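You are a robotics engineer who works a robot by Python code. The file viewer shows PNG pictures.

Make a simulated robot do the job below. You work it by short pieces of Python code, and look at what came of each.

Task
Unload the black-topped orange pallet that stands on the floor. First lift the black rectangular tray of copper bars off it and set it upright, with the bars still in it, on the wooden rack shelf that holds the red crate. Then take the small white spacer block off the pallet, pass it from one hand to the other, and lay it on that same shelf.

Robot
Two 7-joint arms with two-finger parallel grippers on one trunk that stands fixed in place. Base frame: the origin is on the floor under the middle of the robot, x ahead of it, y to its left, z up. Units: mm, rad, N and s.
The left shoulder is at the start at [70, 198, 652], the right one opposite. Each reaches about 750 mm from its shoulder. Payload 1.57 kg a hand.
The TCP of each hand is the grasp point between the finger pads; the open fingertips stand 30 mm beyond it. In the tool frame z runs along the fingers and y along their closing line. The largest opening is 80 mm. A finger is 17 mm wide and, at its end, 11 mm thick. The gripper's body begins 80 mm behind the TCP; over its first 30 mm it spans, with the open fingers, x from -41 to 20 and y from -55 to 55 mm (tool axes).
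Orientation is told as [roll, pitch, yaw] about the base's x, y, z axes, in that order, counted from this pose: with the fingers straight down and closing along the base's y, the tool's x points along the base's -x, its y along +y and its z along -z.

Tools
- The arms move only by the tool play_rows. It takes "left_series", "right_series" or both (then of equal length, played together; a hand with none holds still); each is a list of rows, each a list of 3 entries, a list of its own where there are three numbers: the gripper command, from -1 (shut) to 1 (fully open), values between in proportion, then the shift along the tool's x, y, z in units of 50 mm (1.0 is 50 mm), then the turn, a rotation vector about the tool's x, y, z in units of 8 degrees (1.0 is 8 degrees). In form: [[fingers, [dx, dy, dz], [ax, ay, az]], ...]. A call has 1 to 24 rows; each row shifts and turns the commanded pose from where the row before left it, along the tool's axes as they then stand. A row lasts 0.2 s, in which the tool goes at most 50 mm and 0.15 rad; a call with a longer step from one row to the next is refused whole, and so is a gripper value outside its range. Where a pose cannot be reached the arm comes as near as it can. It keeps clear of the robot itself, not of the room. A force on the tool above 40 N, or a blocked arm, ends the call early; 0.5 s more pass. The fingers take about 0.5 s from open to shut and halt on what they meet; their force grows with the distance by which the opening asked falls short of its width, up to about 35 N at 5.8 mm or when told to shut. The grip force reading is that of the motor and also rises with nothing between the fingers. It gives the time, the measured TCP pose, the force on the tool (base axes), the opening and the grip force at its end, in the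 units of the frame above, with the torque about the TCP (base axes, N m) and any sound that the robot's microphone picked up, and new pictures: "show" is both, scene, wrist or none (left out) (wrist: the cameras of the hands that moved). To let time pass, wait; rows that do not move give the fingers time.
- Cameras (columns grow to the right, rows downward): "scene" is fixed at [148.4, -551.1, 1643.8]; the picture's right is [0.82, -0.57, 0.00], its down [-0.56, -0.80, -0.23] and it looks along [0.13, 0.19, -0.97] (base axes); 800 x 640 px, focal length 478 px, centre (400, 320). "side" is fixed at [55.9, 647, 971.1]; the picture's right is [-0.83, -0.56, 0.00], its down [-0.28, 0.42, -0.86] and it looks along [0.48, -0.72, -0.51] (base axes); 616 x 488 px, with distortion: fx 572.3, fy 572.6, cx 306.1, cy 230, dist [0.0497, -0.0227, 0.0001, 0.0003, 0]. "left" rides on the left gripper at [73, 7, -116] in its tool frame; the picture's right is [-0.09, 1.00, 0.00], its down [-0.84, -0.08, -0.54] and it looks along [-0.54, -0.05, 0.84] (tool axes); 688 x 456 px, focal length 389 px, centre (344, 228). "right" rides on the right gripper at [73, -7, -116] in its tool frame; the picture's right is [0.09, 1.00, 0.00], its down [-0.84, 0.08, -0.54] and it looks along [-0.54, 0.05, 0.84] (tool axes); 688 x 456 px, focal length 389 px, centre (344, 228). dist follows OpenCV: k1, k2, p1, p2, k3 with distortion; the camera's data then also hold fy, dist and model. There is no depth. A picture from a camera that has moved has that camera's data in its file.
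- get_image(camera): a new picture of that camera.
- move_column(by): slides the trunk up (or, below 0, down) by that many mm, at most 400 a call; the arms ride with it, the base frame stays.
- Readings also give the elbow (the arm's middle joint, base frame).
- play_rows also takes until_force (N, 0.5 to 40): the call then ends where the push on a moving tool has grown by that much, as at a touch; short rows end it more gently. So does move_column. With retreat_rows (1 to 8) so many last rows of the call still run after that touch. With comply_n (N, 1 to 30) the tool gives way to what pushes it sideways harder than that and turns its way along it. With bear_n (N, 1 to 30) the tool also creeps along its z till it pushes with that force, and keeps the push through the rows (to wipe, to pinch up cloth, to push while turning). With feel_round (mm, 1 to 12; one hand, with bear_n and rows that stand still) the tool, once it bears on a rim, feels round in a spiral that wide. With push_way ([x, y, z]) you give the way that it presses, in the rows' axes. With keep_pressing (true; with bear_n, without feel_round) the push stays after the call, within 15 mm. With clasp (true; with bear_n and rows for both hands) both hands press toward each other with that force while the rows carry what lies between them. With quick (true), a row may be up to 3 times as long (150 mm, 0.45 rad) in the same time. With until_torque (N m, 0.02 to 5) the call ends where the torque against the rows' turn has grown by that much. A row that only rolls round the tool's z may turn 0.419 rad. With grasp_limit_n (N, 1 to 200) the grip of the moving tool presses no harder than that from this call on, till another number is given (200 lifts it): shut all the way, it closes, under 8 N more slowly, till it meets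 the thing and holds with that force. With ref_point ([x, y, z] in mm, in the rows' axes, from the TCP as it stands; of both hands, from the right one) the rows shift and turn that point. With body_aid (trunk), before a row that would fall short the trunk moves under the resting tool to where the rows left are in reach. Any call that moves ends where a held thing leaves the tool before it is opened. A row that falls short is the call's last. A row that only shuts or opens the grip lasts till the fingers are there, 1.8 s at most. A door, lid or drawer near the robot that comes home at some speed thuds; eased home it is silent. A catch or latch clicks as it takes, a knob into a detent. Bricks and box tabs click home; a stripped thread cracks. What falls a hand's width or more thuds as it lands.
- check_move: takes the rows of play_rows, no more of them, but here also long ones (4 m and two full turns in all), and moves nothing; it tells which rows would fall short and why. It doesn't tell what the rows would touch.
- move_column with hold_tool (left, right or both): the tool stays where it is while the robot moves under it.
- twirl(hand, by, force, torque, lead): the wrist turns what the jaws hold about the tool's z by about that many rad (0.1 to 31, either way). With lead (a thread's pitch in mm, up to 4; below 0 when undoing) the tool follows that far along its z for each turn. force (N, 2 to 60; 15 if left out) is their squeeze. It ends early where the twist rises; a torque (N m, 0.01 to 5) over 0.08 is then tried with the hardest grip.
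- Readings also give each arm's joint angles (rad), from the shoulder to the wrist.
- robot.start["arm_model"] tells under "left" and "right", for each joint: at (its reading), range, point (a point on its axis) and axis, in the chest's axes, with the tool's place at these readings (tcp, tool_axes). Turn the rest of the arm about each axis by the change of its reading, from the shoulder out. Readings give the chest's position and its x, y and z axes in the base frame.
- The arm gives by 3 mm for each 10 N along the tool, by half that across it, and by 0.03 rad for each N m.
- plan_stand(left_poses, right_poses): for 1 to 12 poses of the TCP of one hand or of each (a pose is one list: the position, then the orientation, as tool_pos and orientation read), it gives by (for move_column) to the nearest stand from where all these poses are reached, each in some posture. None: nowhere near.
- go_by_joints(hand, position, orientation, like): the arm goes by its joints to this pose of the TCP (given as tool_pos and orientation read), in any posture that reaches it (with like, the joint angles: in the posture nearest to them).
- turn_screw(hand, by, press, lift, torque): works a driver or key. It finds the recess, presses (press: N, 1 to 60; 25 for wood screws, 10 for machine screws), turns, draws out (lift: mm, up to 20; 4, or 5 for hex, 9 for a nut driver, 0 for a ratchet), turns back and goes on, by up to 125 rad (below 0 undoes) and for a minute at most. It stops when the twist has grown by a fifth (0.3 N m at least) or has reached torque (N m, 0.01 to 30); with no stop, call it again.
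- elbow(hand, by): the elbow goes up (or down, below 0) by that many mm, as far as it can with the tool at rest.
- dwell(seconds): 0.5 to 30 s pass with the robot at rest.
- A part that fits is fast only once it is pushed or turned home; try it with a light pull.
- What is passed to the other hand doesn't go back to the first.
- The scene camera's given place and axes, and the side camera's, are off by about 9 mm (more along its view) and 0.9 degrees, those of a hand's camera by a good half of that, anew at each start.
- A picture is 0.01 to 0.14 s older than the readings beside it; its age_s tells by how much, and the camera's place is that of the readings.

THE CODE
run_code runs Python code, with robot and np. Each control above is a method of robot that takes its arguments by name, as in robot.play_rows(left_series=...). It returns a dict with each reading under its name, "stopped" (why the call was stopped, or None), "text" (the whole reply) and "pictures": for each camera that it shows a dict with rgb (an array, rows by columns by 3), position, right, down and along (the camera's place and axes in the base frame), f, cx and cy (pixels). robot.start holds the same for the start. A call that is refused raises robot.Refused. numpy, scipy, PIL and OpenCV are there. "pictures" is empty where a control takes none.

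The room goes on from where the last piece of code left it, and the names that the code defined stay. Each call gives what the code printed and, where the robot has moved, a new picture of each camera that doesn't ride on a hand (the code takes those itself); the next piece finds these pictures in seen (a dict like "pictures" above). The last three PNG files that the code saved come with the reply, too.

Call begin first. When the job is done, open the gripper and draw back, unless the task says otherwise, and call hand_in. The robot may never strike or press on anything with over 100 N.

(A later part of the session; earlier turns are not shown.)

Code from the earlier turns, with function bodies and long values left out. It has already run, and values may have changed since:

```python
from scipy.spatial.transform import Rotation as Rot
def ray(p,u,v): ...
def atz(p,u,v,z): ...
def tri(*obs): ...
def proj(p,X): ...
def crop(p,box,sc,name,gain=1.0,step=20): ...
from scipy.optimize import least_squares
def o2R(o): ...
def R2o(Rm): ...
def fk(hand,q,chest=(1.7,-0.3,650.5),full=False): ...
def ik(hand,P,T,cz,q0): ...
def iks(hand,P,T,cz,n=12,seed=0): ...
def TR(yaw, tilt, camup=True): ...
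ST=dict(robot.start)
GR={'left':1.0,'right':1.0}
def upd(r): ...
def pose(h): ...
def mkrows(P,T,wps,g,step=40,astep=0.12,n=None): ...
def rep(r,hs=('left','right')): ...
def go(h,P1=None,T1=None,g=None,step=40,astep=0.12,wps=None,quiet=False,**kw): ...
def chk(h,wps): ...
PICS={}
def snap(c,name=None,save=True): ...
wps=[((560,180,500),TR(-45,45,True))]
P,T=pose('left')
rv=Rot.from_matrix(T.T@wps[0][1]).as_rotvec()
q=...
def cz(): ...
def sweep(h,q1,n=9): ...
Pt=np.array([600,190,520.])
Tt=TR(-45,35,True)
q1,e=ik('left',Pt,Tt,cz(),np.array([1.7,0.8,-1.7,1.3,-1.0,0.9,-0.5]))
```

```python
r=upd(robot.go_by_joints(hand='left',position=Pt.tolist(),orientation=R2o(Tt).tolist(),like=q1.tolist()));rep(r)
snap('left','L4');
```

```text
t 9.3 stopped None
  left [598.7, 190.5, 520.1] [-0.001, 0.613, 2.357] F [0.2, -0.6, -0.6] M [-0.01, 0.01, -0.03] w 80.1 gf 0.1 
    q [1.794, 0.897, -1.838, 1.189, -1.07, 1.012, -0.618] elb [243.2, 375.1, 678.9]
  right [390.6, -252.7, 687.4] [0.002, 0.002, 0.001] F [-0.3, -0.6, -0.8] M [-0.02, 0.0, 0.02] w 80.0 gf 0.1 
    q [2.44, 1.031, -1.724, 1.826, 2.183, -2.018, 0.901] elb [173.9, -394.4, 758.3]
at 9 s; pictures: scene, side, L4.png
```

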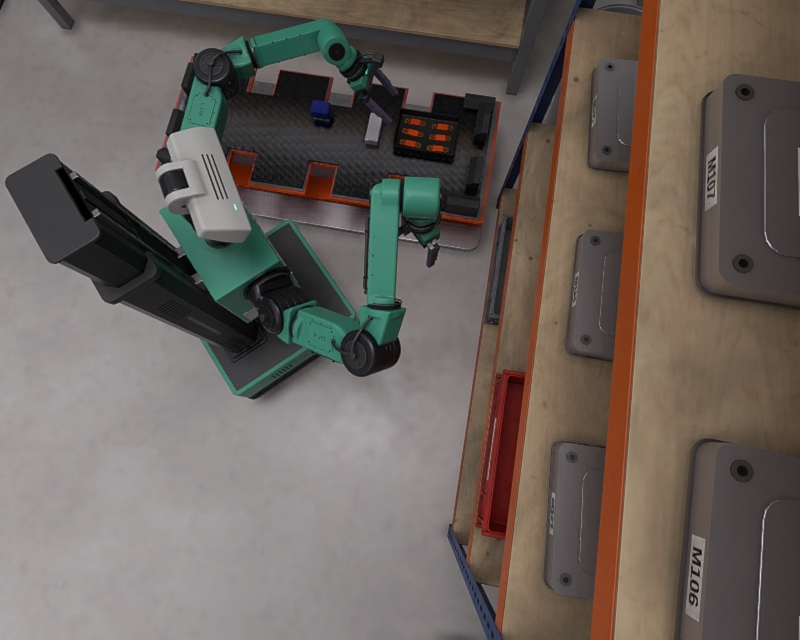

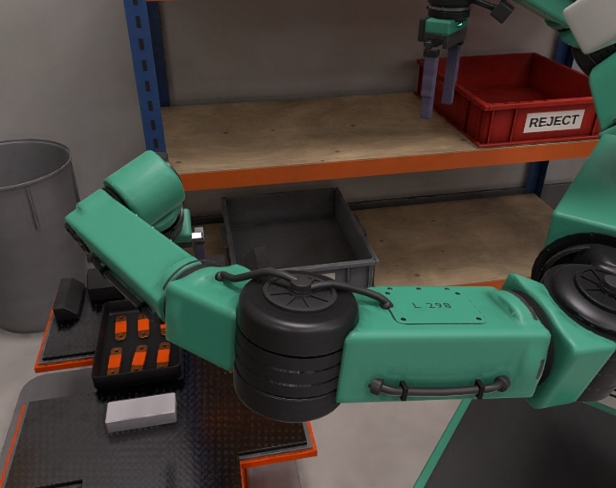

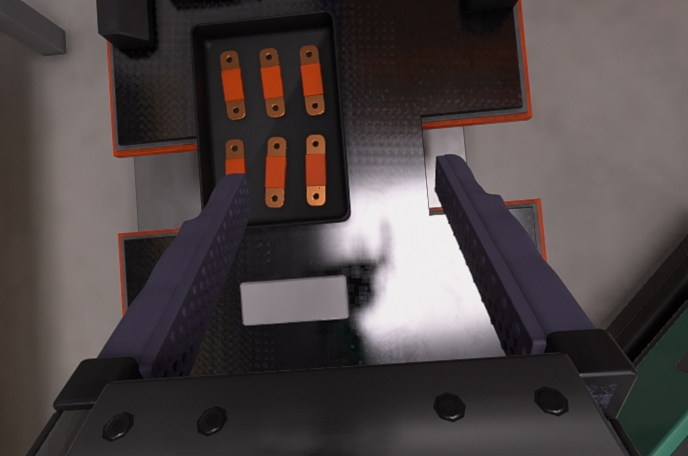

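```python
r=upd(robot.move_column(by=-150,hold_tool='left'));rep(r);print(r['chest position'])
r=go('left',(680,130,440),TR(-45,45,True))
snap('left','L5');
r=go('left',(680,230,440),TR(-35,50,True))
snap('left','L6');
```

```text
t 12.1 stopped None
  left [600.8, 190.3, 521.8] [-0.001, 0.613, 2.358] F [-0.5, -1.0, -0.4] M [-0.01, -0.02, 0.01] w 80.1 gf 0.0 
    q [2.037, 0.724, -1.778, 0.89, -1.016, 1.363, -0.607] elb [255.6, 344.1, 586.0]
  right [391.1, -253.6, 537.0] [0.002, 0.002, 0.001] F [-0.2, -0.9, 0.1] M [0.04, -0.01, -0.02] w 80.0 gf 0.1 
    q [2.45, 1.033, -1.74, 1.831, 2.183, -2.009, 0.897] elb [169.8, -398.5, 613.6]
[1.4, 0.0, 499.3]
t 13.4 stopped None
  left [676.2, 128.8, 437.6] [0.002, 0.781, 2.353] F [0.8, -0.5, 0.5] M [0.0, 0.03, 0.0] w 80.1 gf 0.0 
    q [1.742, 0.527, -1.709, 0.689, -0.93, 1.038, -0.757] elb [299.6, 299.7, 534.5]
  ERR 4.7 0.007 t: 13.4
left_tool_pos: [676.2, 128.8, 437.6]
left_orientation: [0.002, 0.781, 2.353]
left_ft_force: [0.8, -0.5, 0.5]
left_moment: [0.0, 0.03, 0.0]
left_width: 80.1
left_grasp_force: 0.0
left_joint angles: [1.742, 0.527, -1.709, 0.689, -0.93, 1.038, -0.757]
left_elbow: [299.6, 299.7, 534.5]
right_tool_pos: [391.1, -253.6, 536.6]
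right_orientation: [0.002, 0.002, 0.001]
right_ft_force: [-0.1, 0.6, 0
t 14.3 stopped None
  left [680.5, 229.6, 440.8] [0.003, 0.875, 2.536] F [0.1, 0.0, 0.0] M [-0.01, 0.0, -0.01] w 80.1 gf 0.1 
    q [1.712, 0.778, -1.663, 0.817, -0.96, 0.93, -0.735] elb [268.4, 353.0, 523.0]
at 14 s; pictures: scene, side, L5.png, L6.png
```

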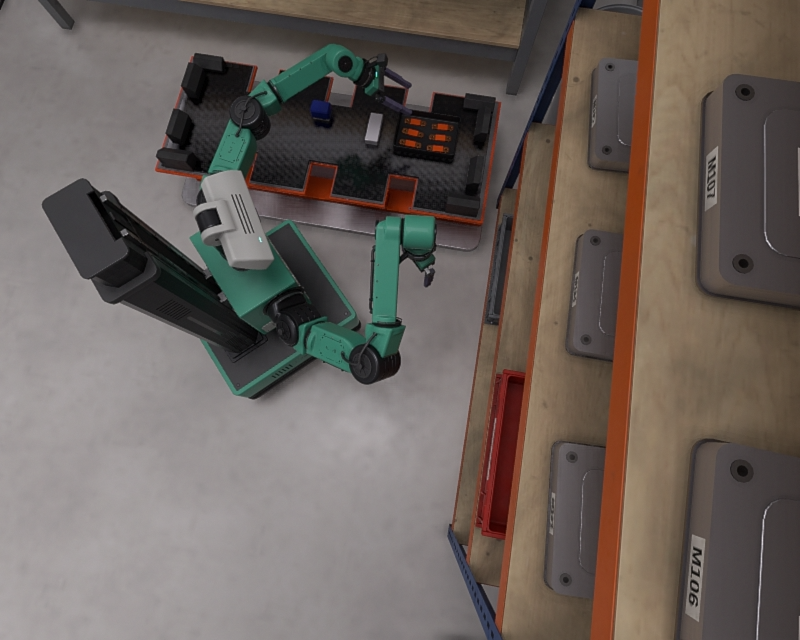

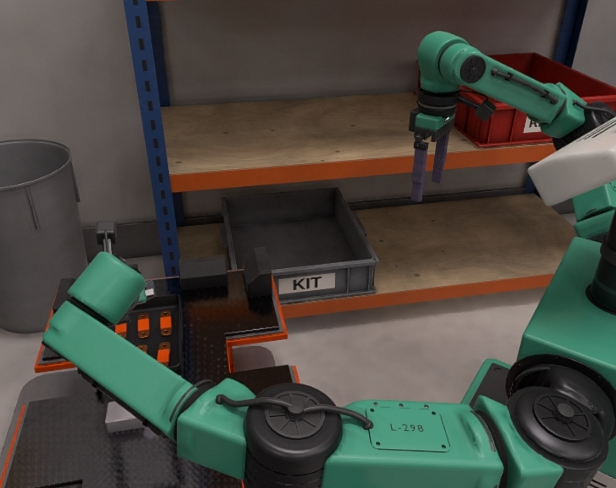

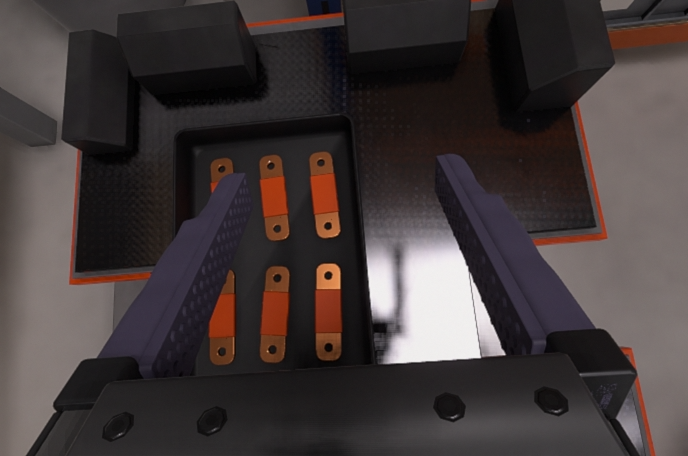

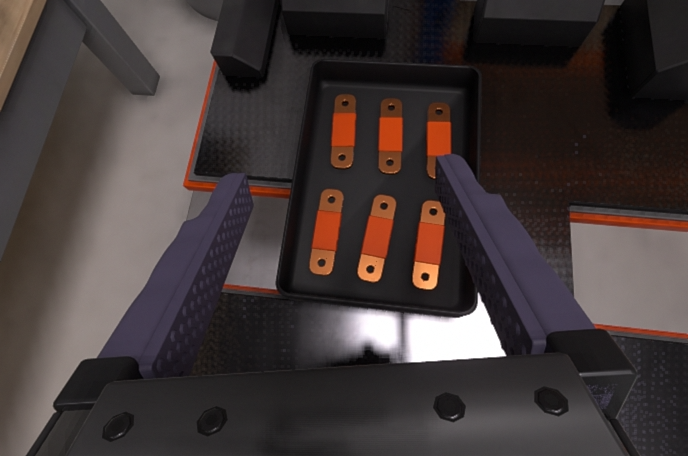

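```python
OBS={'L6':{(0,0):(425,277),(0,1):(433,211),(0,3):(439,111),(1,0):(371,269),(1,1):(384,205),(1,2):(390,162),(1,3):(391,107),(2,0):(321,262),(2,1):(331,199),(2,2):(342,157),(2,3):(345,103)},
'L5':{(0,0):(328,348),(0,1):(328,275),(0,2):(328,226),(0,3):(321,162),(1,0):(272,350),(1,1):(277,278),(1,2):(277,229),(1,3):(271,166),(2,0):(221,352),(2,3):(221,168)},
'L4':{(0,0):(316,196),(0,1):(315,145),(0,2):(315,105),(0,3):(309,54),(1,0):(275,198),(1,1):(277,147),(1,2):(275,108),(1,3):(269,57),(2,1):(235,149),(2,2):(236,110),(2,3):(229,59)},
'L3':{(0,0):(389,178),(0,1):(337,187),(0,2):(303,193),(1,0):(394,208),(1,1):(346,214),(1,2):(311,221),(1,3):(270,231),(2,0):(397,233),(2,1):(353,241),(2,2):(320,245),(2,3):(282,254)},
'L2':{(0,0):(361,181),(0,1):(344,218),(0,2):(333,240),(0,3):(326,270),(1,0):(398,189),(1,1):(377,225),(1,2):(367,247),(1,3):(357,275),(2,0):(431,197),(2,1):(411,232),(2,2):(398,253),(2,3):(386,280)},
'L1':{(0,0):(368,211),(0,1):(339,238),(0,2):(319,256),(0,3):(296,281),(1,0):(391,230),(1,1):(362,253),(1,2):(341,272),(1,3):(319,295),(2,0):(413,247),(2,1):(385,271),(2,2):(364,286),(2,3):(341,309)}}
def refine(p,u,v,rad=3):
    g=p['rgb'][:,:,0].astype(float)
    for it in range(3):
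        u0,v0=int(round(u)),int(round(v))
        w=g[v0-rad:v0+rad+1,u0-rad:u0+rad+1];yy,xx=np.mgrid[-rad:rad+1,-rad:rad+1]
        m=(xx**2+yy**2<=rad*rad+1)
        ww=np.clip(np.percentile(w[m],60)-w,0,None)*m
        u=u0+(ww*xx).sum()/ww.sum();v=v0+(ww*yy).sum()/ww.sum()
    return u+.5,v+.5
OB=[(n,k,refine(PICS[n],*uv,rad=4 if n in('L5','L6') else 3 if n=='L4' else 2)) for n,d in OBS.items() for k,uv in d.items()]
def corr(p,c):
    M=np.column_stack([p['right'],p['down'],p['along']]);q=dict(p)
    q['position']=p['position']+M@c[:3];M=M@Rot.from_rotvec(c[3:6]).as_matrix()
    q['right'],q['down'],q['along']=M.T
    return q
keys=sorted({k for _,k,_ in OB})
X0=np.array([tri(*[(PICS[n],*uv) for n,k2,uv in OB if k2==k])[0] for k in keys])
def f(x):
    c=x[:6];X=x[6:].reshape(-1,3);cp={n:corr(PICS[n],c) for n in OBS}
    return np.r_[np.concatenate([proj(cp[n],X[keys.index(k)])-uv for n,k,uv in OB]),c[:3]/4,c[3:]/0.008]
x0=np.r_[np.zeros(6),X0.ravel()];print('rms0',np.sqrt(np.mean(f(x0)**2)))
s=least_squares(f,x0,loss='soft_l1');print('rms',np.sqrt(np.mean(s.fun**2)),s.x[:3],np.degrees(s.x[3:6]))
CC={'left':s.x[:6],'right':np.zeros(6)}
HOLES=s.x[6:].reshape(-1,3)
def uvz(X): X=np.array(X,float);return np.array([(X[0]-X[1])*.70711,(X[0]+X[1])*.70711,X[2]])
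def xyz(u,v,z): return np.array([(u+v)*.70711,(v-u)*.70711,z])
for k,X in zip(keys,HOLES): print(k,X,uvz(X))
res=s.fun[:-6].reshape(-1,2)
for n in OBS: print(n,res[[i for i,o in enumerate(OB) if o[0]==n]].mean(0))
crop(PICS['L6'],(260,40,500,330),4,'a.png',2.0,10)
crop(PICS['L4'],(180,0,380,340),3.5,'b.png',2.0,10)
crop(PICS['L3'],(220,110,540,300),4,'c.png',2.0,10)
```

```text
rms0 1.7176418523954027
rms 0.5617653598743383 [ 1.09  2.44 -9.84] [-0.31  0.05  0.17]
(0, 0) [651.2  187.4  286.77] [327.96 592.98 286.77]
(0, 1) [685.54 148.35 286.99] [379.86 589.65 286.99]
(0, 2) [711.07 119.59 286.48] [418.24 587.37 286.48]
(0, 3) [748.97  84.49 287.42] [469.86 589.34 287.42]
(1, 0) [681.53 215.64 286.56] [329.43 634.4  286.56]
(1, 1) [714.05 174.79 286.5 ] [381.32 628.51 286.5 ]
(1, 2) [740.03 146.62 286.55] [419.61 626.95 286.55]
(1, 3) [778.77 112.   286.76] [471.48 629.87 286.76]
(2, 0) [708.94 241.44 286.7 ] [330.58 672.03 286.7 ]
(2, 1) [744.78 203.89 287.23] [382.47 670.82 287.23]
(2, 2) [769.02 173.99 286.8 ] [420.75 666.81 286.8 ]
(2, 3) [808.42 139.55 286.62] [472.96 670.32 286.62]
L6 [-0.19 -0.36]
L5 [-0.04  0.54]
L4 [ 0.7  -0.17]
L3 [-0.14  0.56]
L2 [ 0.17 -1.18]
L1 [-0.4   0.41]
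at 14 s; pictures: a.png, b.png, c.png
```

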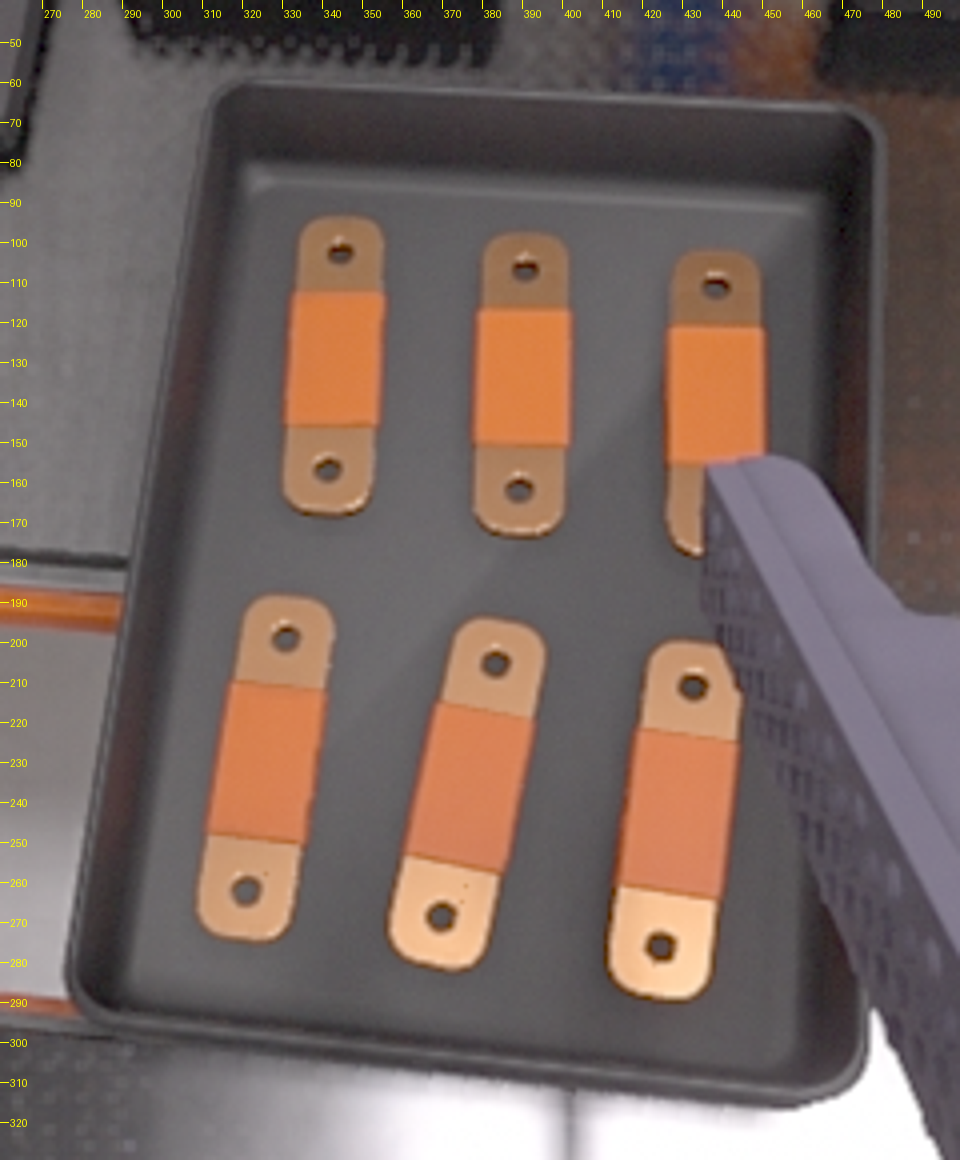

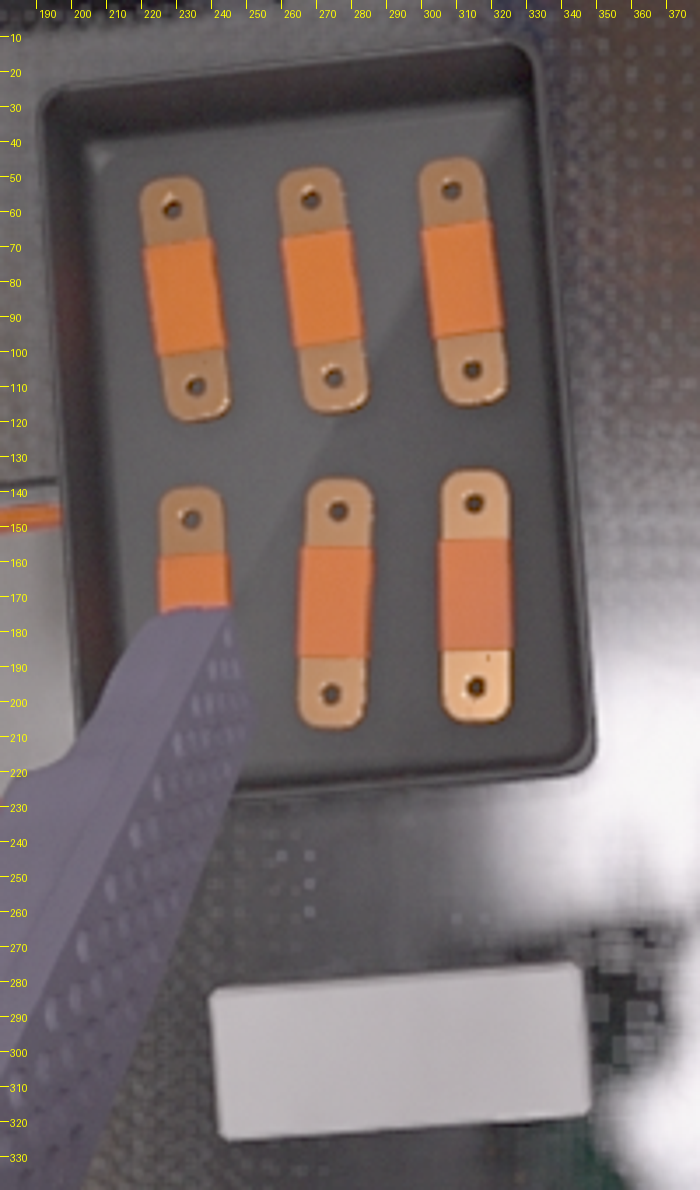

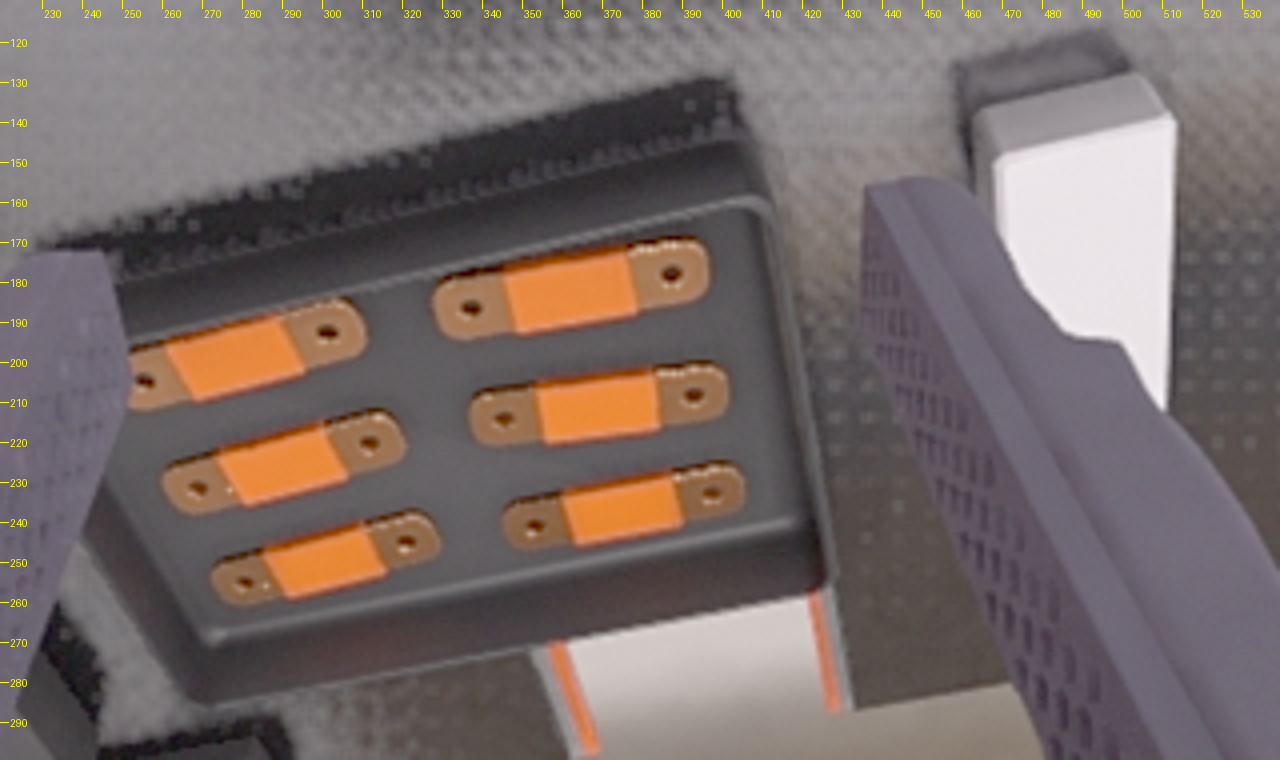

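```python
def C(n): return corr(PICS[n],CC['left' if n[0]=='L' else 'right'])
E={'L6':{'+u':[(335,61.2),(397.5,63.2),(460,66)],'+v':[(310,77.5),(295,170),(279,272.5)],'-u':[(292.5,295.5),(372.5,305),(450,314.2)],'-v':[(480,82.5),(478.7,160),(476.5,297.5)]},
'L4':{'+u':[(208.6,23.7),(317,13.4)],'+v':[(192.3,37),(201.4,197)],'-u':[(254.3,226),(337,220)],'-v':[(334.6,25.7),(348.6,200)]},
'L3':{'-v':[(257.5,192.5),(325,178),(400,160.7)],'-u':[(413.7,170),(427,247.5)],'+v':[(285,285),(357.5,270.5),(420,258)],'+u':[(241,247.5),(261,280)]}}
def f(x):
    cu,cv,a,Lh,Wh,z=x;out=[]
    for n,d in E.items():
        for k,pts in d.items():
            for p in pts:
                X=uvz(atz(C(n),*p,z));du,dv=X[0]-cu,X[1]-cv
                lu=du*np.cos(a)+dv*np.sin(a);lv=-du*np.sin(a)+dv*np.cos(a)
                out.append({'+u':lu-Lh,'-u':lu+Lh,'+v':lv-Wh,'-v':lv+Wh}[k])
    return np.array(out)
s=least_squares(f,[400,630,0,97,68,305]);print(s.x,np.degrees(s.x[2]),s.fun)
TRAY=s.x
crop(PICS['L2'],(340,45,510,160),6,'a.png',1.3,10)
print('block')
for o in [[('L4',346.5,274.7),('L3',467.5,149),('L2',361,115)],[('L4',349,318.5),('L3',513.5,138.5),('L2',375,69)],[('L4',239.5,282.5),('L2',467,139)],[('L4',242.5,326),('L2',487,98.5)]]:
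    X,e=tri(*[(C(n),u,v) for n,u,v in o]);print(X,uvz(X),e)
```

```text
[401.02 630.17   0.    99.56  69.25 306.54] 0.02802981396805306 [-0.79  0.17  0.32  0.15  0.   -0.59 -0.28 -0.77 -1.22 -0.3  -0.5  -0.86 -0.18 -1.67 -0.11  1.18  0.97  0.27  0.8   0.62 -0.8   0.48  0.56  0.43  0.6   1.19
 -0.31 -1.52  0.59  1.55]
block
[579.9 225.2 302.2] [250.81 569.29 302.2 ] [0.6, 0.6, 0.9]
[551.4 254.  302.2] [210.29 569.51 302.2 ] [0.8, 0.8, 0.8]
[651.1 296.8 302.8] [250.53 670.27 302.8 ] [0.5, 0.5]
[621.5 324.  305.3] [210.37 668.57 305.3 ] [1.3, 1.3]
at 14 s; pictures: a.png
```

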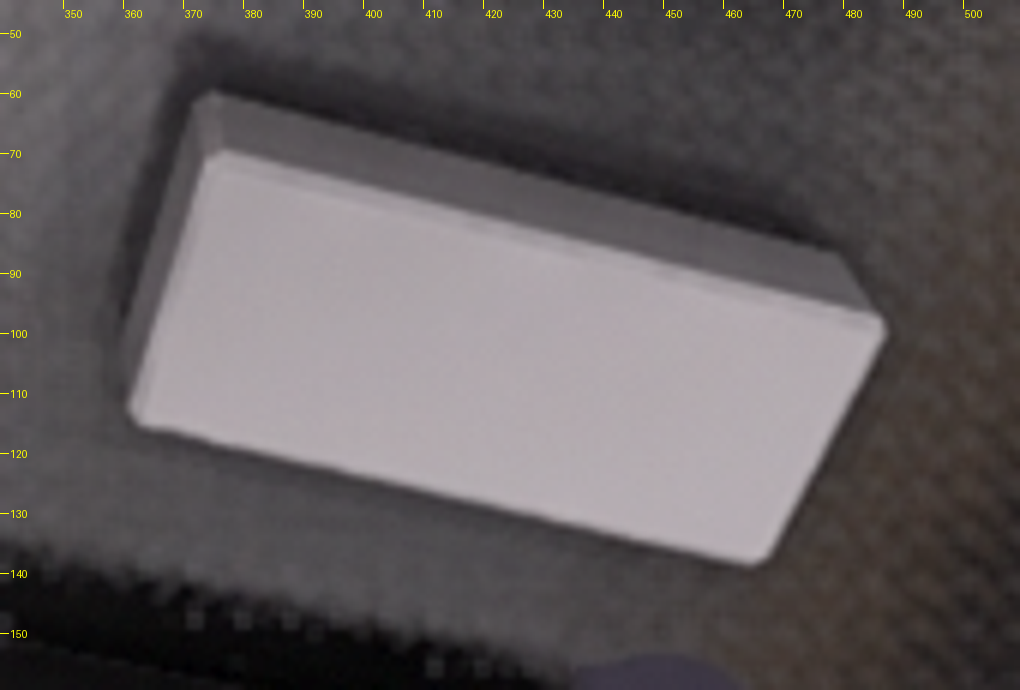

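```python
for z in (276,278,280): print(z,'tray outer bottom',uvz(atz(C('L3'),380,148,z)),'block bottom',uvz(atz(C('L2'),375,60,z)),uvz(atz(C('L3'),463.5,138.5,z)))
for z in (281,283): print('inner floor edge',uvz(atz(C('L3'),350,253,z)),uvz(atz(C('L6'),390,88,z)))
def gw(w): return w/40-1
TP=TR(-45,45,True)
r=go('left',xyz(387,561,400),TP,g=gw(18))
r=go('left',xyz(387,561,348),TP,step=20)
print(uvz(pose('left')[0]))
snap('left','L7');
```

```text
276 tray outer bottom [328.89 562.14 276.  ] block bottom [212.88 572.66 276.  ] [248.55 573.5  276.  ]
278 tray outer bottom [328.82 560.91 278.  ] block bottom [212.24 572.29 278.  ] [248.96 572.21 278.  ]
280 tray outer bottom [328.75 559.68 280.  ] block bottom [211.59 571.91 280.  ] [249.37 570.91 280.  ]
inner floor edge [393.15 693.8  281.  ] [495.12 632.64 281.  ]
inner floor edge [392.69 691.75 283.  ] [493.64 632.61 283.  ]
t 15.5 stopped None
  left [672.3, 122.0, 399.1] [0.0, 0.78, 2.354] F [-0.3, 0.2, -0.5] M [0.01, 0.01, 0.02] w 17.6 gf 0.0 
    q [1.665, 0.578, -1.677, 0.799, -0.99, 0.946, -0.726] elb [293.7, 309.8, 517.1]
t 16.6 stopped None
  left [671.9, 123.6, 347.5] [-0.004, 0.79, 2.354] F [0.0, -0.2, 0.1] M [0.03, 0.0, -0.01] w 17.6 gf 0.1 
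    q [1.613, 0.607, -1.775, 0.855, -0.894, 0.819, -0.791] elb [292.4, 319.5, 496.9]
[387.71 562.51 347.5 ]
at 17 s; pictures: scene, side, L7.png
```

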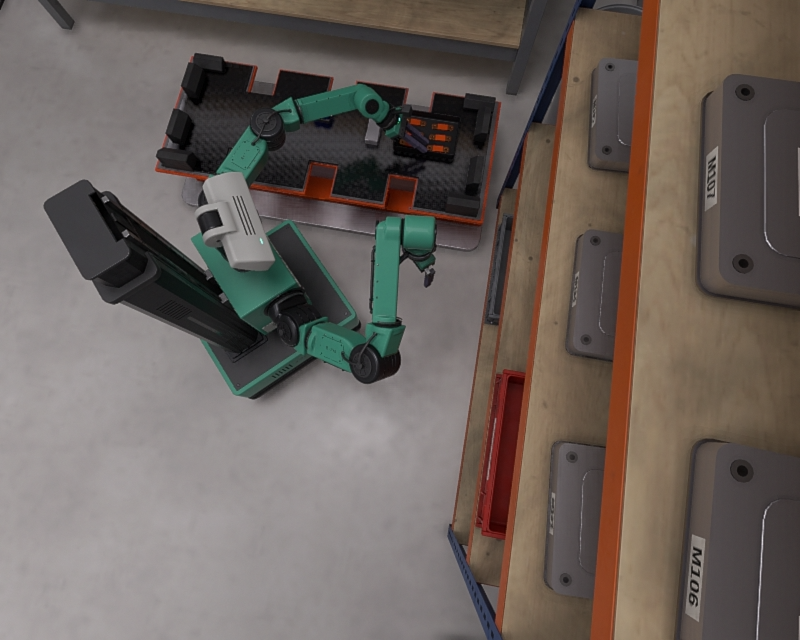

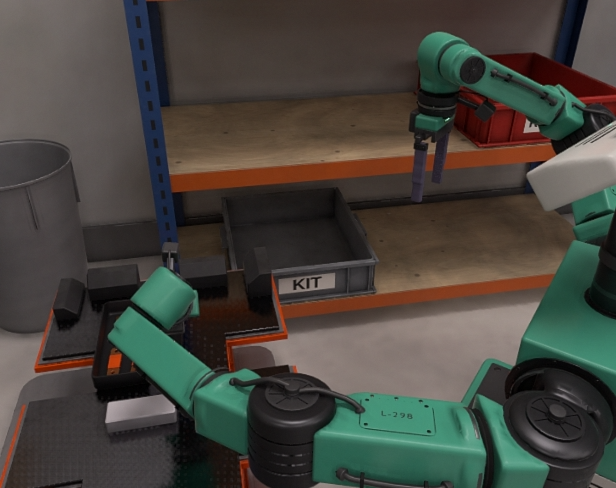

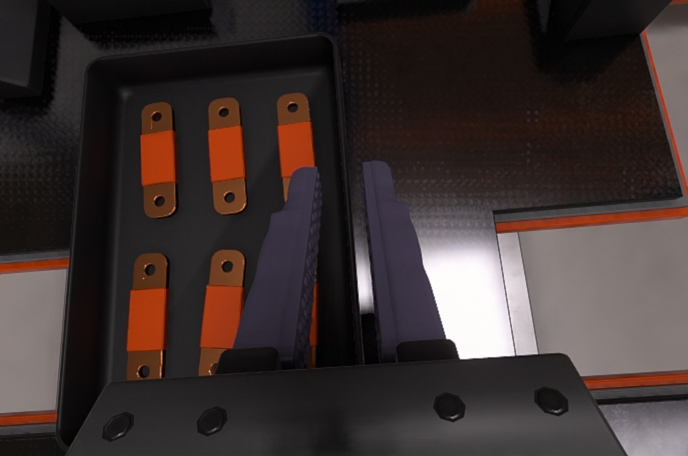

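```python
r=go('left',xyz(387,560.5,312),TP,step=6,until_force=4)
print(uvz(pose('left')[0]))
p=snap('left','L8');
crop(p,(200,60,480,380),3,'a.png',1.8,20)
```

```text
t 18.5 stopped None
  left [669.8, 124.2, 312.4] [-0.002, 0.788, 2.356] F [-0.2, 0.2, 0.1] M [-0.01, 0.01, -0.01] w 17.6 gf 0.1 
    q [1.534, 0.611, -1.761, 0.862, -0.894, 0.757, -0.833] elb [288.1, 317.9, 482.6]
[385.8  561.45 312.4 ]
at 18 s; pictures: scene, side, L8.png, a.png
```

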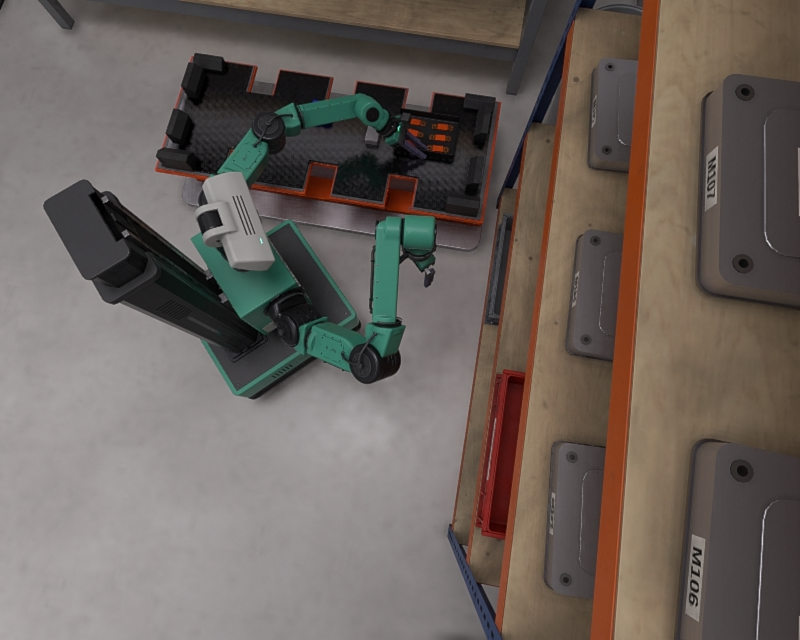

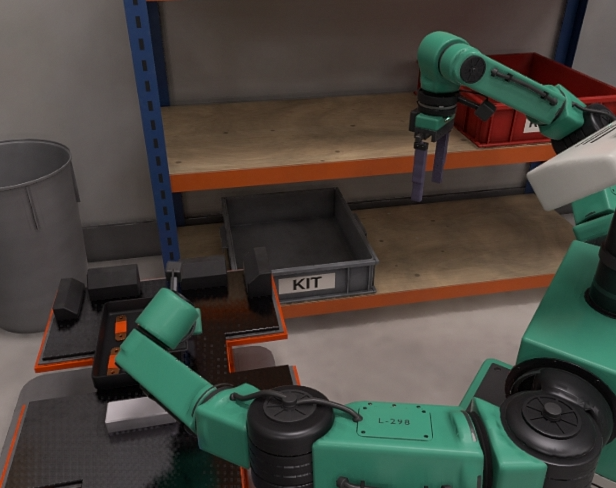

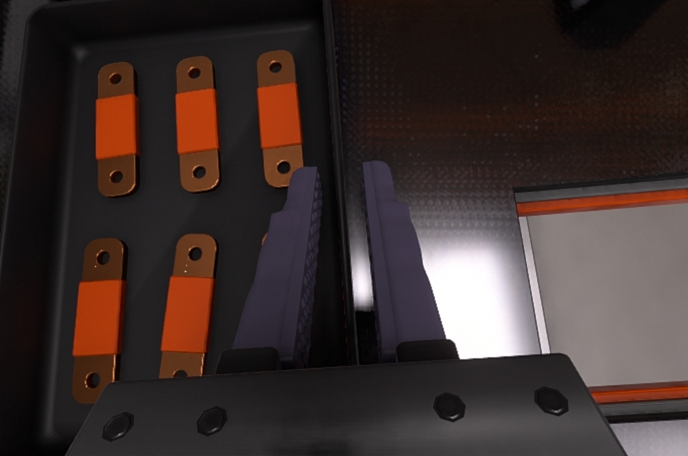

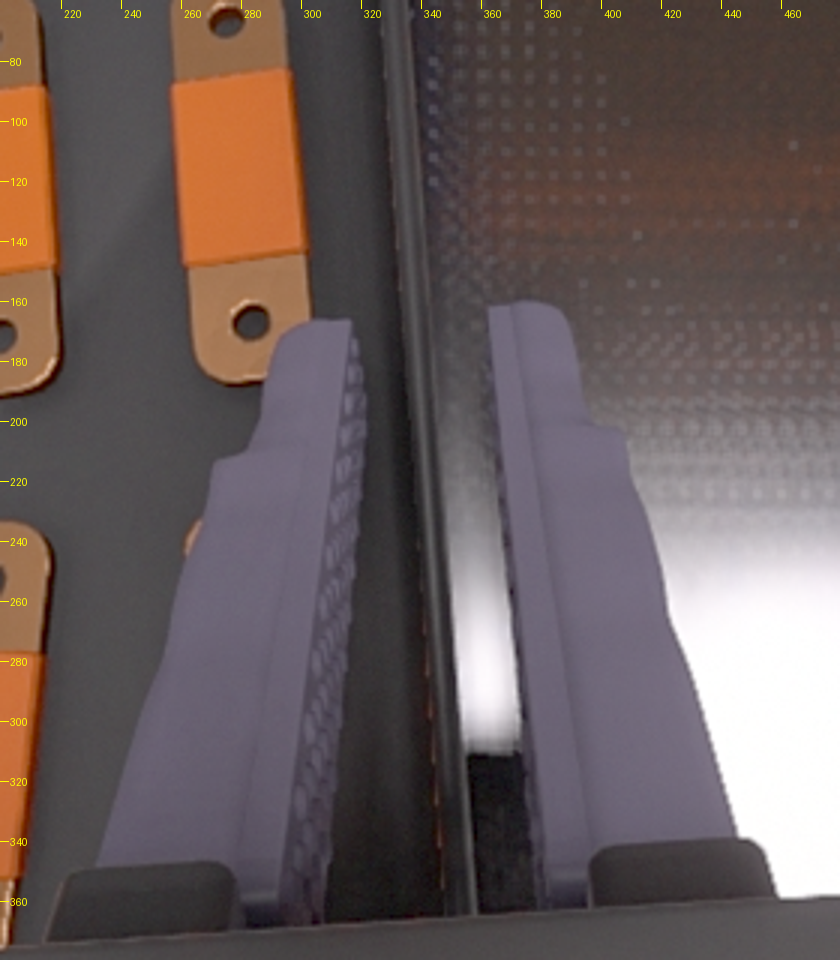

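```python
for k,uv in {(0,3):(276,67),(0,2):(283.5,167),(1,2):(199,172),(2,1):(103,257),(2,0):(93,380)}.items():
    print(k,proj(C('L8'),HOLES[keys.index(k)]),uv)
def still(h,g,n=3,**kw):
    GR[h]=g
    r=upd(robot.play_rows(**{h+'_series':[[float(g),[0,0,0],[0,0,0]]]*n},**kw));rep(r,(h,));return r
r=go('left',xyz(386,561,310.5),TP,step=2,until_force=3)
r=still('left',-1,4)
snap('left','L9');
```

```text
(0, 3) [275.76  68.1 ] (276, 67)
(0, 2) [283.95 167.75] (283.5, 167)
(1, 2) [200.48 172.5 ] (199, 172)
(2, 1) [104.45 258.02] (103, 257)
(2, 0) [ 94.97 379.15] (93, 380)
t 19.2 stopped None
  left [669.7, 123.9, 311.0] [0.001, 0.781, 2.354] F [1.0, -0.1, -1.1] M [0.0, 0.0, 0.02] w 17.6 gf 0.0 
    q [1.538, 0.606, -1.768, 0.857, -0.897, 0.766, -0.824] elb [288.7, 316.7, 478.8]
t 20.4 stopped None
  left [670.2, 123.9, 311.2] [0.001, 0.781, 2.355] F [-0.7, 0.8, 0.1] M [-0.22, -0.15, 0.07] w 2.5 gf 34.6 
    q [1.538, 0.602, -1.766, 0.853, -0.895, 0.766, -0.826] elb [288.7, 316.7, 478.8]
at 20 s; pictures: scene, side, L9.png
```

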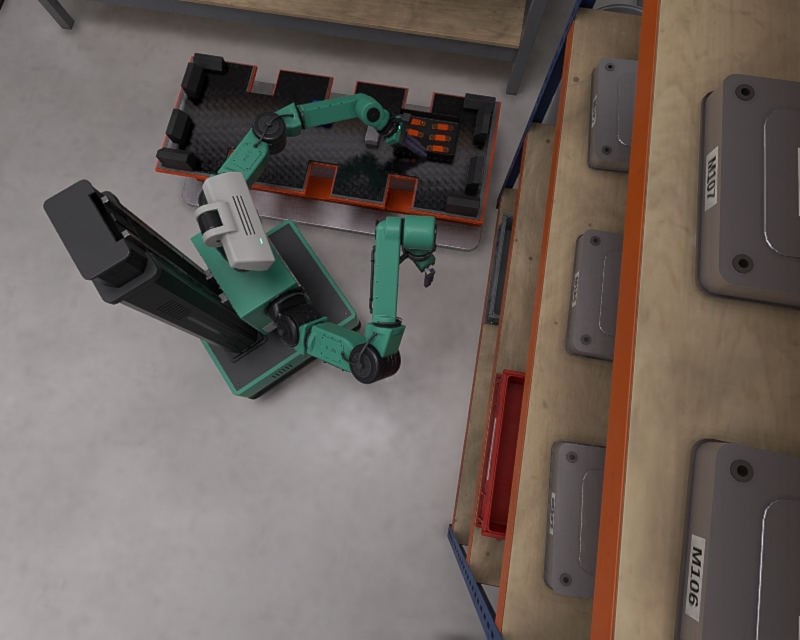

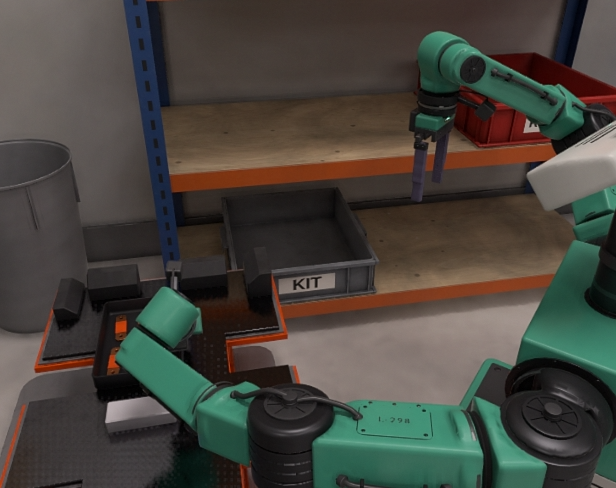

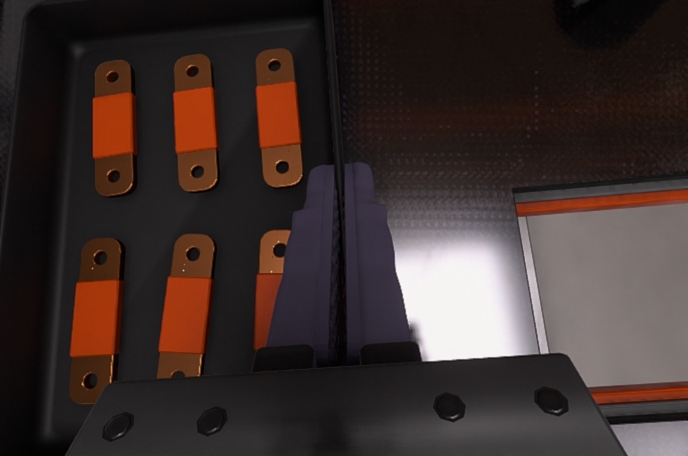

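```python
r=go('left',xyz(386,561,336),TP,step=4)
r=upd(robot.dwell(seconds=1));rep(r,('left',))
snap('left','L10');
```

```text
t 22.0 stopped None
  left [666.7, 123.5, 335.5] [0.005, 0.787, 2.357] F [0.6, -0.5, -4.1] M [-0.15, 0.21, 0.02] w 2.5 gf 35.2 
    q [1.588, 0.623, -1.765, 0.887, -0.915, 0.798, -0.782] elb [290.2, 323.0, 492.0]
t 23.0 stopped None
  left [666.8, 123.4, 335.3] [0.003, 0.786, 2.357] F [0.2, 0.0, -3.2] M [-0.13, 0.21, 0.05] w 2.5 gf 34.9 
    q [1.588, 0.623, -1.765, 0.887, -0.913, 0.796, -0.784] elb [289.8, 324.1, 490.9]
at 23 s; pictures: scene, side, L10.png
```

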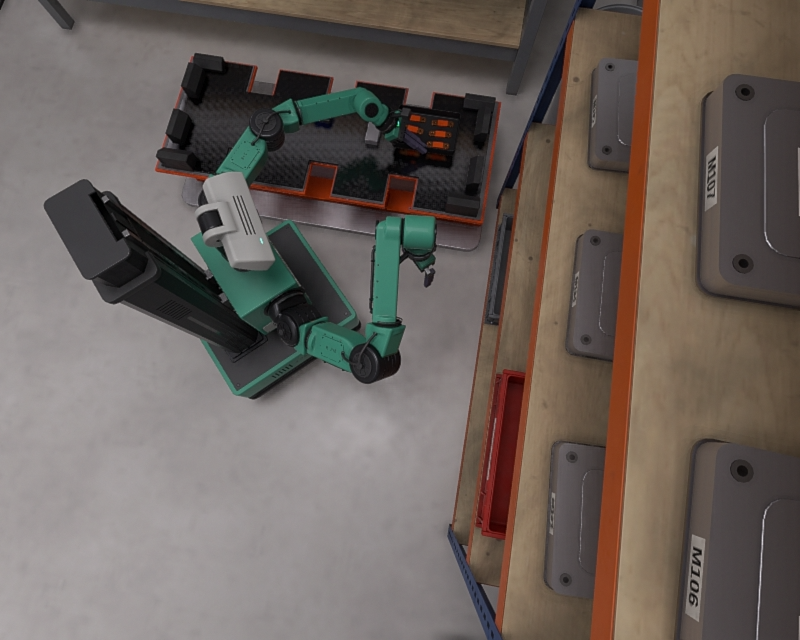

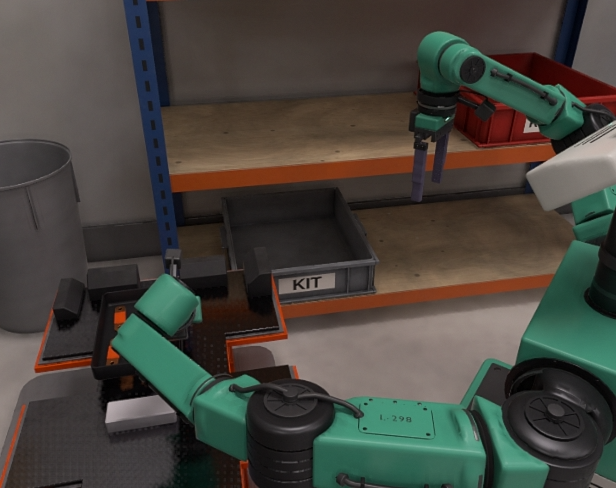

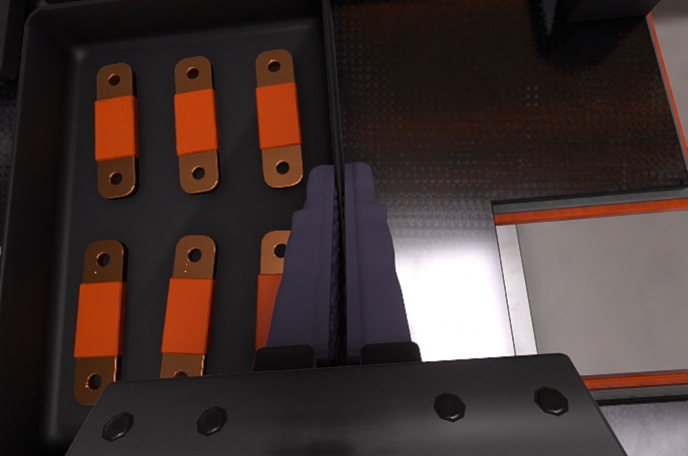

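```python
r=go('left',xyz(370,561,450),TP,step=12)
r=upd(robot.move_column(by=130));rep(r);print(r['chest position'])
snap('left','L11');
q=np.array([1.59,0.71,-1.53,1.38,-0.92,1.16,-1.01])
path=[((489,-14,560),90),((470,-120,580),60),((440,-200,590),25),((430,-270,590),-10),(xyz(560,100,580),-45),(xyz(680,120,550),-45),(xyz(790,120,515),-45)]
for P,y in path:
    q,e=ik('right',np.array(P,float),TR(y,45),cz(),q);pts=fk('right',q,np.array(ST['chest position']),True)[2]
    print(np.round(P),y,q,round(e,3),'elbow',pts[3].round(),'wrist',pts[5].round())
```

```text
t 25.5 stopped None
  left [660.0, 133.5, 448.7] [0.004, 0.786, 2.355] F [0.5, 1.2, -4.0] M [-0.14, 0.2, -0.04] w 2.6 gf 35.5 
    q [1.806, 0.621, -1.737, 0.843, -0.942, 1.026, -0.684] elb [285.2, 321.7, 539.7]
t 27.6 stopped None
  left [660.1, 134.8, 578.3] [0.005, 0.786, 2.357] F [0.9, 0.2, -4.1] M [-0.13, 0.23, -0.04] w 2.6 gf 34.8 
    q [1.822, 0.625, -1.773, 0.848, -0.911, 1.016, -0.691] elb [279.7, 324.7, 670.5]
  right [392.3, -251.4, 667.2] [0.002, 0.004, 0.001] F [-0.2, 0.2, 0.9] M [-0.03, -0.04, -0.02] w 80.0 gf 0.0 
    q [2.478, 1.016, -1.761, 1.806, 2.197, -2.014, 0.888] elb [173.1, -394.9, 741.7]
[2.6, 0.0, 622.5]
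[489 -14 560] 90 [ 1.64  0.72 -1.51  1.36 -0.89  1.23 -1.01] 0.0 elbow [ 276. -342.  639.] wrist [ 490. -162.  709.]
[ 470 -120  580] 60 [ 1.73  1.21 -1.49  1.78 -1.1   1.09 -0.51] 0.0 elbow [ 184. -422.  644.] wrist [ 397. -248.  729.]
[ 440 -200  590] 25 [ 1.84  1.51 -1.4   2.11 -1.48  1.17  0.21] 0.0 elbow [ 110. -446.  639.] wrist [ 306. -262.  739.]
[ 430 -270  590] -10 [ 1.91  1.52 -1.35  2.21 -1.82  1.49  0.83] 0.0 elbow [ 106. -446.  642.] wrist [ 285. -244.  739.]
[ 467. -325.  580.] -45 [ 1.89  1.24 -1.44  1.96 -2.11  1.82  1.31] 0.0 elbow [ 173. -425.  661.] wrist [ 363. -220.  729.]
[ 566. -396.  550.] -45 [ 1.78  1.11 -1.49  1.47 -2.21  1.49  1.09] 0.0 elbow [ 203. -410.  654.] wrist [ 462. -291.  699.]
[ 643. -474.  515.] -45 [ 1.66  0.87 -1.45  0.81 -2.19  1.16  0.78] 0.0 elbow [ 252. -371.  643.] wrist [ 539. -368.  664.]
at 28 s; pictures: scene, side, L11.png
```

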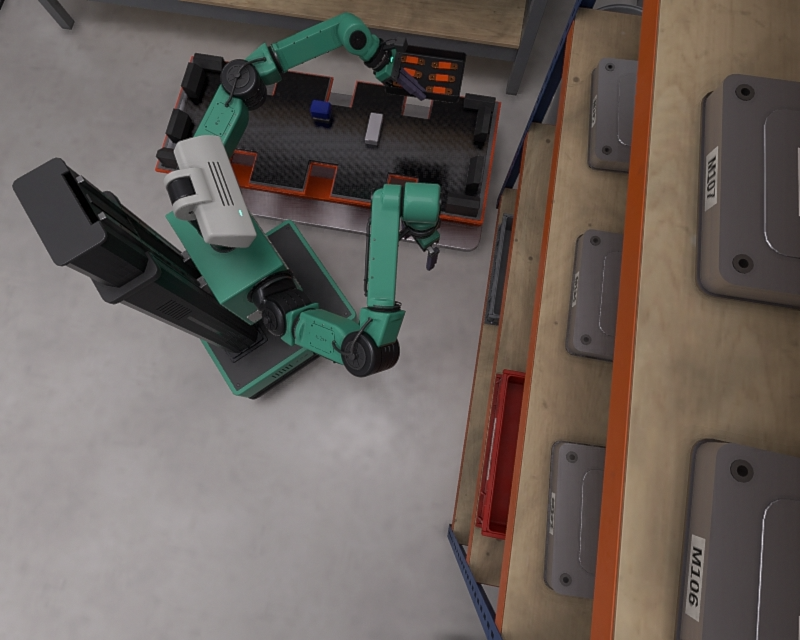

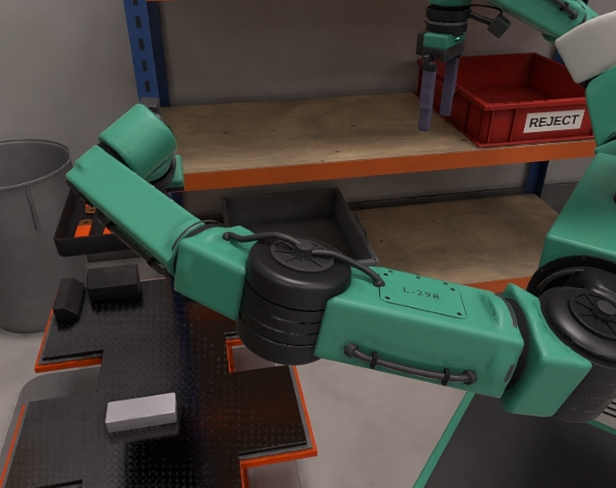

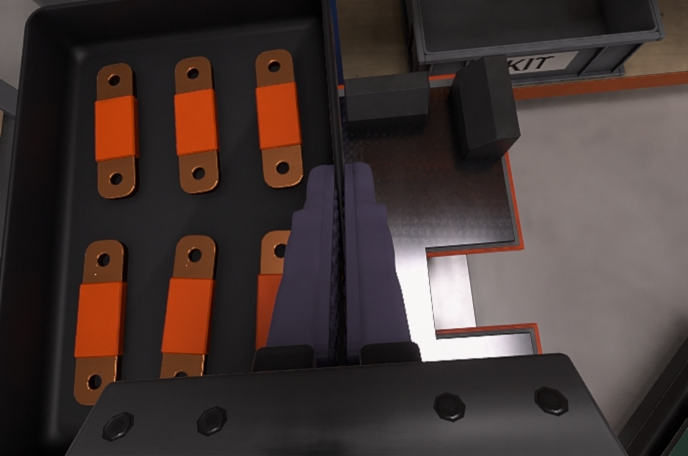

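```python
Pt=np.array([440,-220,620.]);Tt=TR(20,45)
q1,e=ik('right',Pt,Tt,cz(),np.array([1.84,1.51,-1.4,2.11,-1.48,1.17,0.21]));print(q1,e)
sweep('right',q1,11)
```

```text
[ 1.9   1.5  -1.35  2.05 -1.48  1.28  0.26] 2.2100782345193424e-06
tip [ 391. -252.  640.] cam [ 317. -252.  785.] wrist [ 390. -252.  880.] elbow [ 170. -396.  742.]
tip [ 491. -259.  670.] cam [ 361. -261.  769.] wrist [ 384. -268.  885.] elbow [ 170. -403.  730.]
tip [ 566. -275.  745.] cam [ 405. -278.  774.] wrist [ 374. -280.  889.] elbow [ 168. -410.  717.]
tip [ 595. -281.  844.] cam [ 438. -296.  801.] wrist [ 359. -287.  890.] elbow [ 165. -416.  706.]
tip [ 576. -261.  935.] cam [ 451. -306.  840.] wrist [ 343. -289.  886.] elbow [ 161. -422.  694.]
tip [ 526. -211.  986.] cam [ 445. -302.  878.] wrist [ 327. -287.  877.] elbow [ 155. -427.  683.]
tip [ 473. -145.  978.] cam [ 426. -280.  900.] wrist [ 313. -282.  863.] elbow [ 148. -432.  673.]
tip [438. -89. 910.] cam [ 407. -248.  895.] wrist [ 303. -276.  844.] elbow [ 141. -436.  664.]
tip [433. -73. 802.] cam [ 397. -220.  863.] wrist [ 298. -270.  821.] elbow [ 132. -440.  656.]
tip [ 448. -115.  687.] cam [ 400. -211.  811.] wrist [ 298. -268.  795.] elbow [ 122. -443.  649.]
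tip [ 461. -212.  599.] cam [ 412. -230.  754.] wrist [ 301. -270.  769.] elbow [ 112. -445.  643.]
at 28 s; pictures: none, as the robot has not moved
```

```python
r=go('right',(380,-130,610),TR(20,5,False))
Pt=np.array([430,-110,600.]);Tt=TR(45,45)
q1,e=ik('right',Pt,Tt,cz(),np.array([1.75,1.3,-1.45,2.0,-1.2,1.1,-0.2]));print(q1,e)
sweep('right',q1,11)
```

```text
t 29.5 stopped None
  right [380.2, -129.5, 610.4] [-0.004, -0.087, 0.348] F [0.3, 0.2, 0.7] M [-0.01, 0.0, 0.02] w 80.0 gf 0.1 
    q [2.37, 0.883, -1.695, 2.103, 2.187, -1.688, 0.89] elb [199.0, -374.0, 747.9]
[ 1.83  1.29 -1.42  2.05 -1.33  1.11  0.03] 5.273479648619307e-06
tip [ 382. -130.  581.] cam [ 301. -158.  720.] wrist [ 361. -136.  820.] elbow [ 198. -374.  751.]
tip [ 475. -105.  626.] cam [ 349. -159.  715.] wrist [ 364. -152.  833.] elbow [ 199. -381.  739.]
tip [541. -91. 703.] cam [ 397. -163.  730.] wrist [ 361. -167.  843.] elbow [ 199. -388.  728.]
tip [565. -79. 794.] cam [ 434. -170.  761.] wrist [ 355. -179.  849.] elbow [ 198. -394.  717.]
tip [548. -63. 871.] cam [ 453. -175.  801.] wrist [ 345. -190.  850.] elbow [ 196. -401.  706.]
tip [502. -38. 914.] cam [ 452. -174.  838.] wrist [ 335. -197.  845.] elbow [ 192. -406.  696.]
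tip [448.  -8. 907.] cam [ 436. -164.  861.] wrist [ 326. -201.  834.] elbow [ 188. -412.  686.]
tip [410.  16. 853.] cam [ 415. -147.  861.] wrist [ 319. -203.  818.] elbow [ 183. -417.  676.]
tip [399.  18. 765.] cam [ 399. -129.  837.] wrist [ 317. -205.  798.] elbow [ 177. -422.  668.]
tip [415. -17. 665.] cam [ 397. -120.  791.] wrist [ 319. -209.  774.] elbow [ 170. -427.  660.]
tip [446. -95. 579.] cam [ 409. -132.  734.] wrist [ 326. -215.  749.] elbow [ 162. -431.  653.]
at 30 s; pictures: scene, side
```

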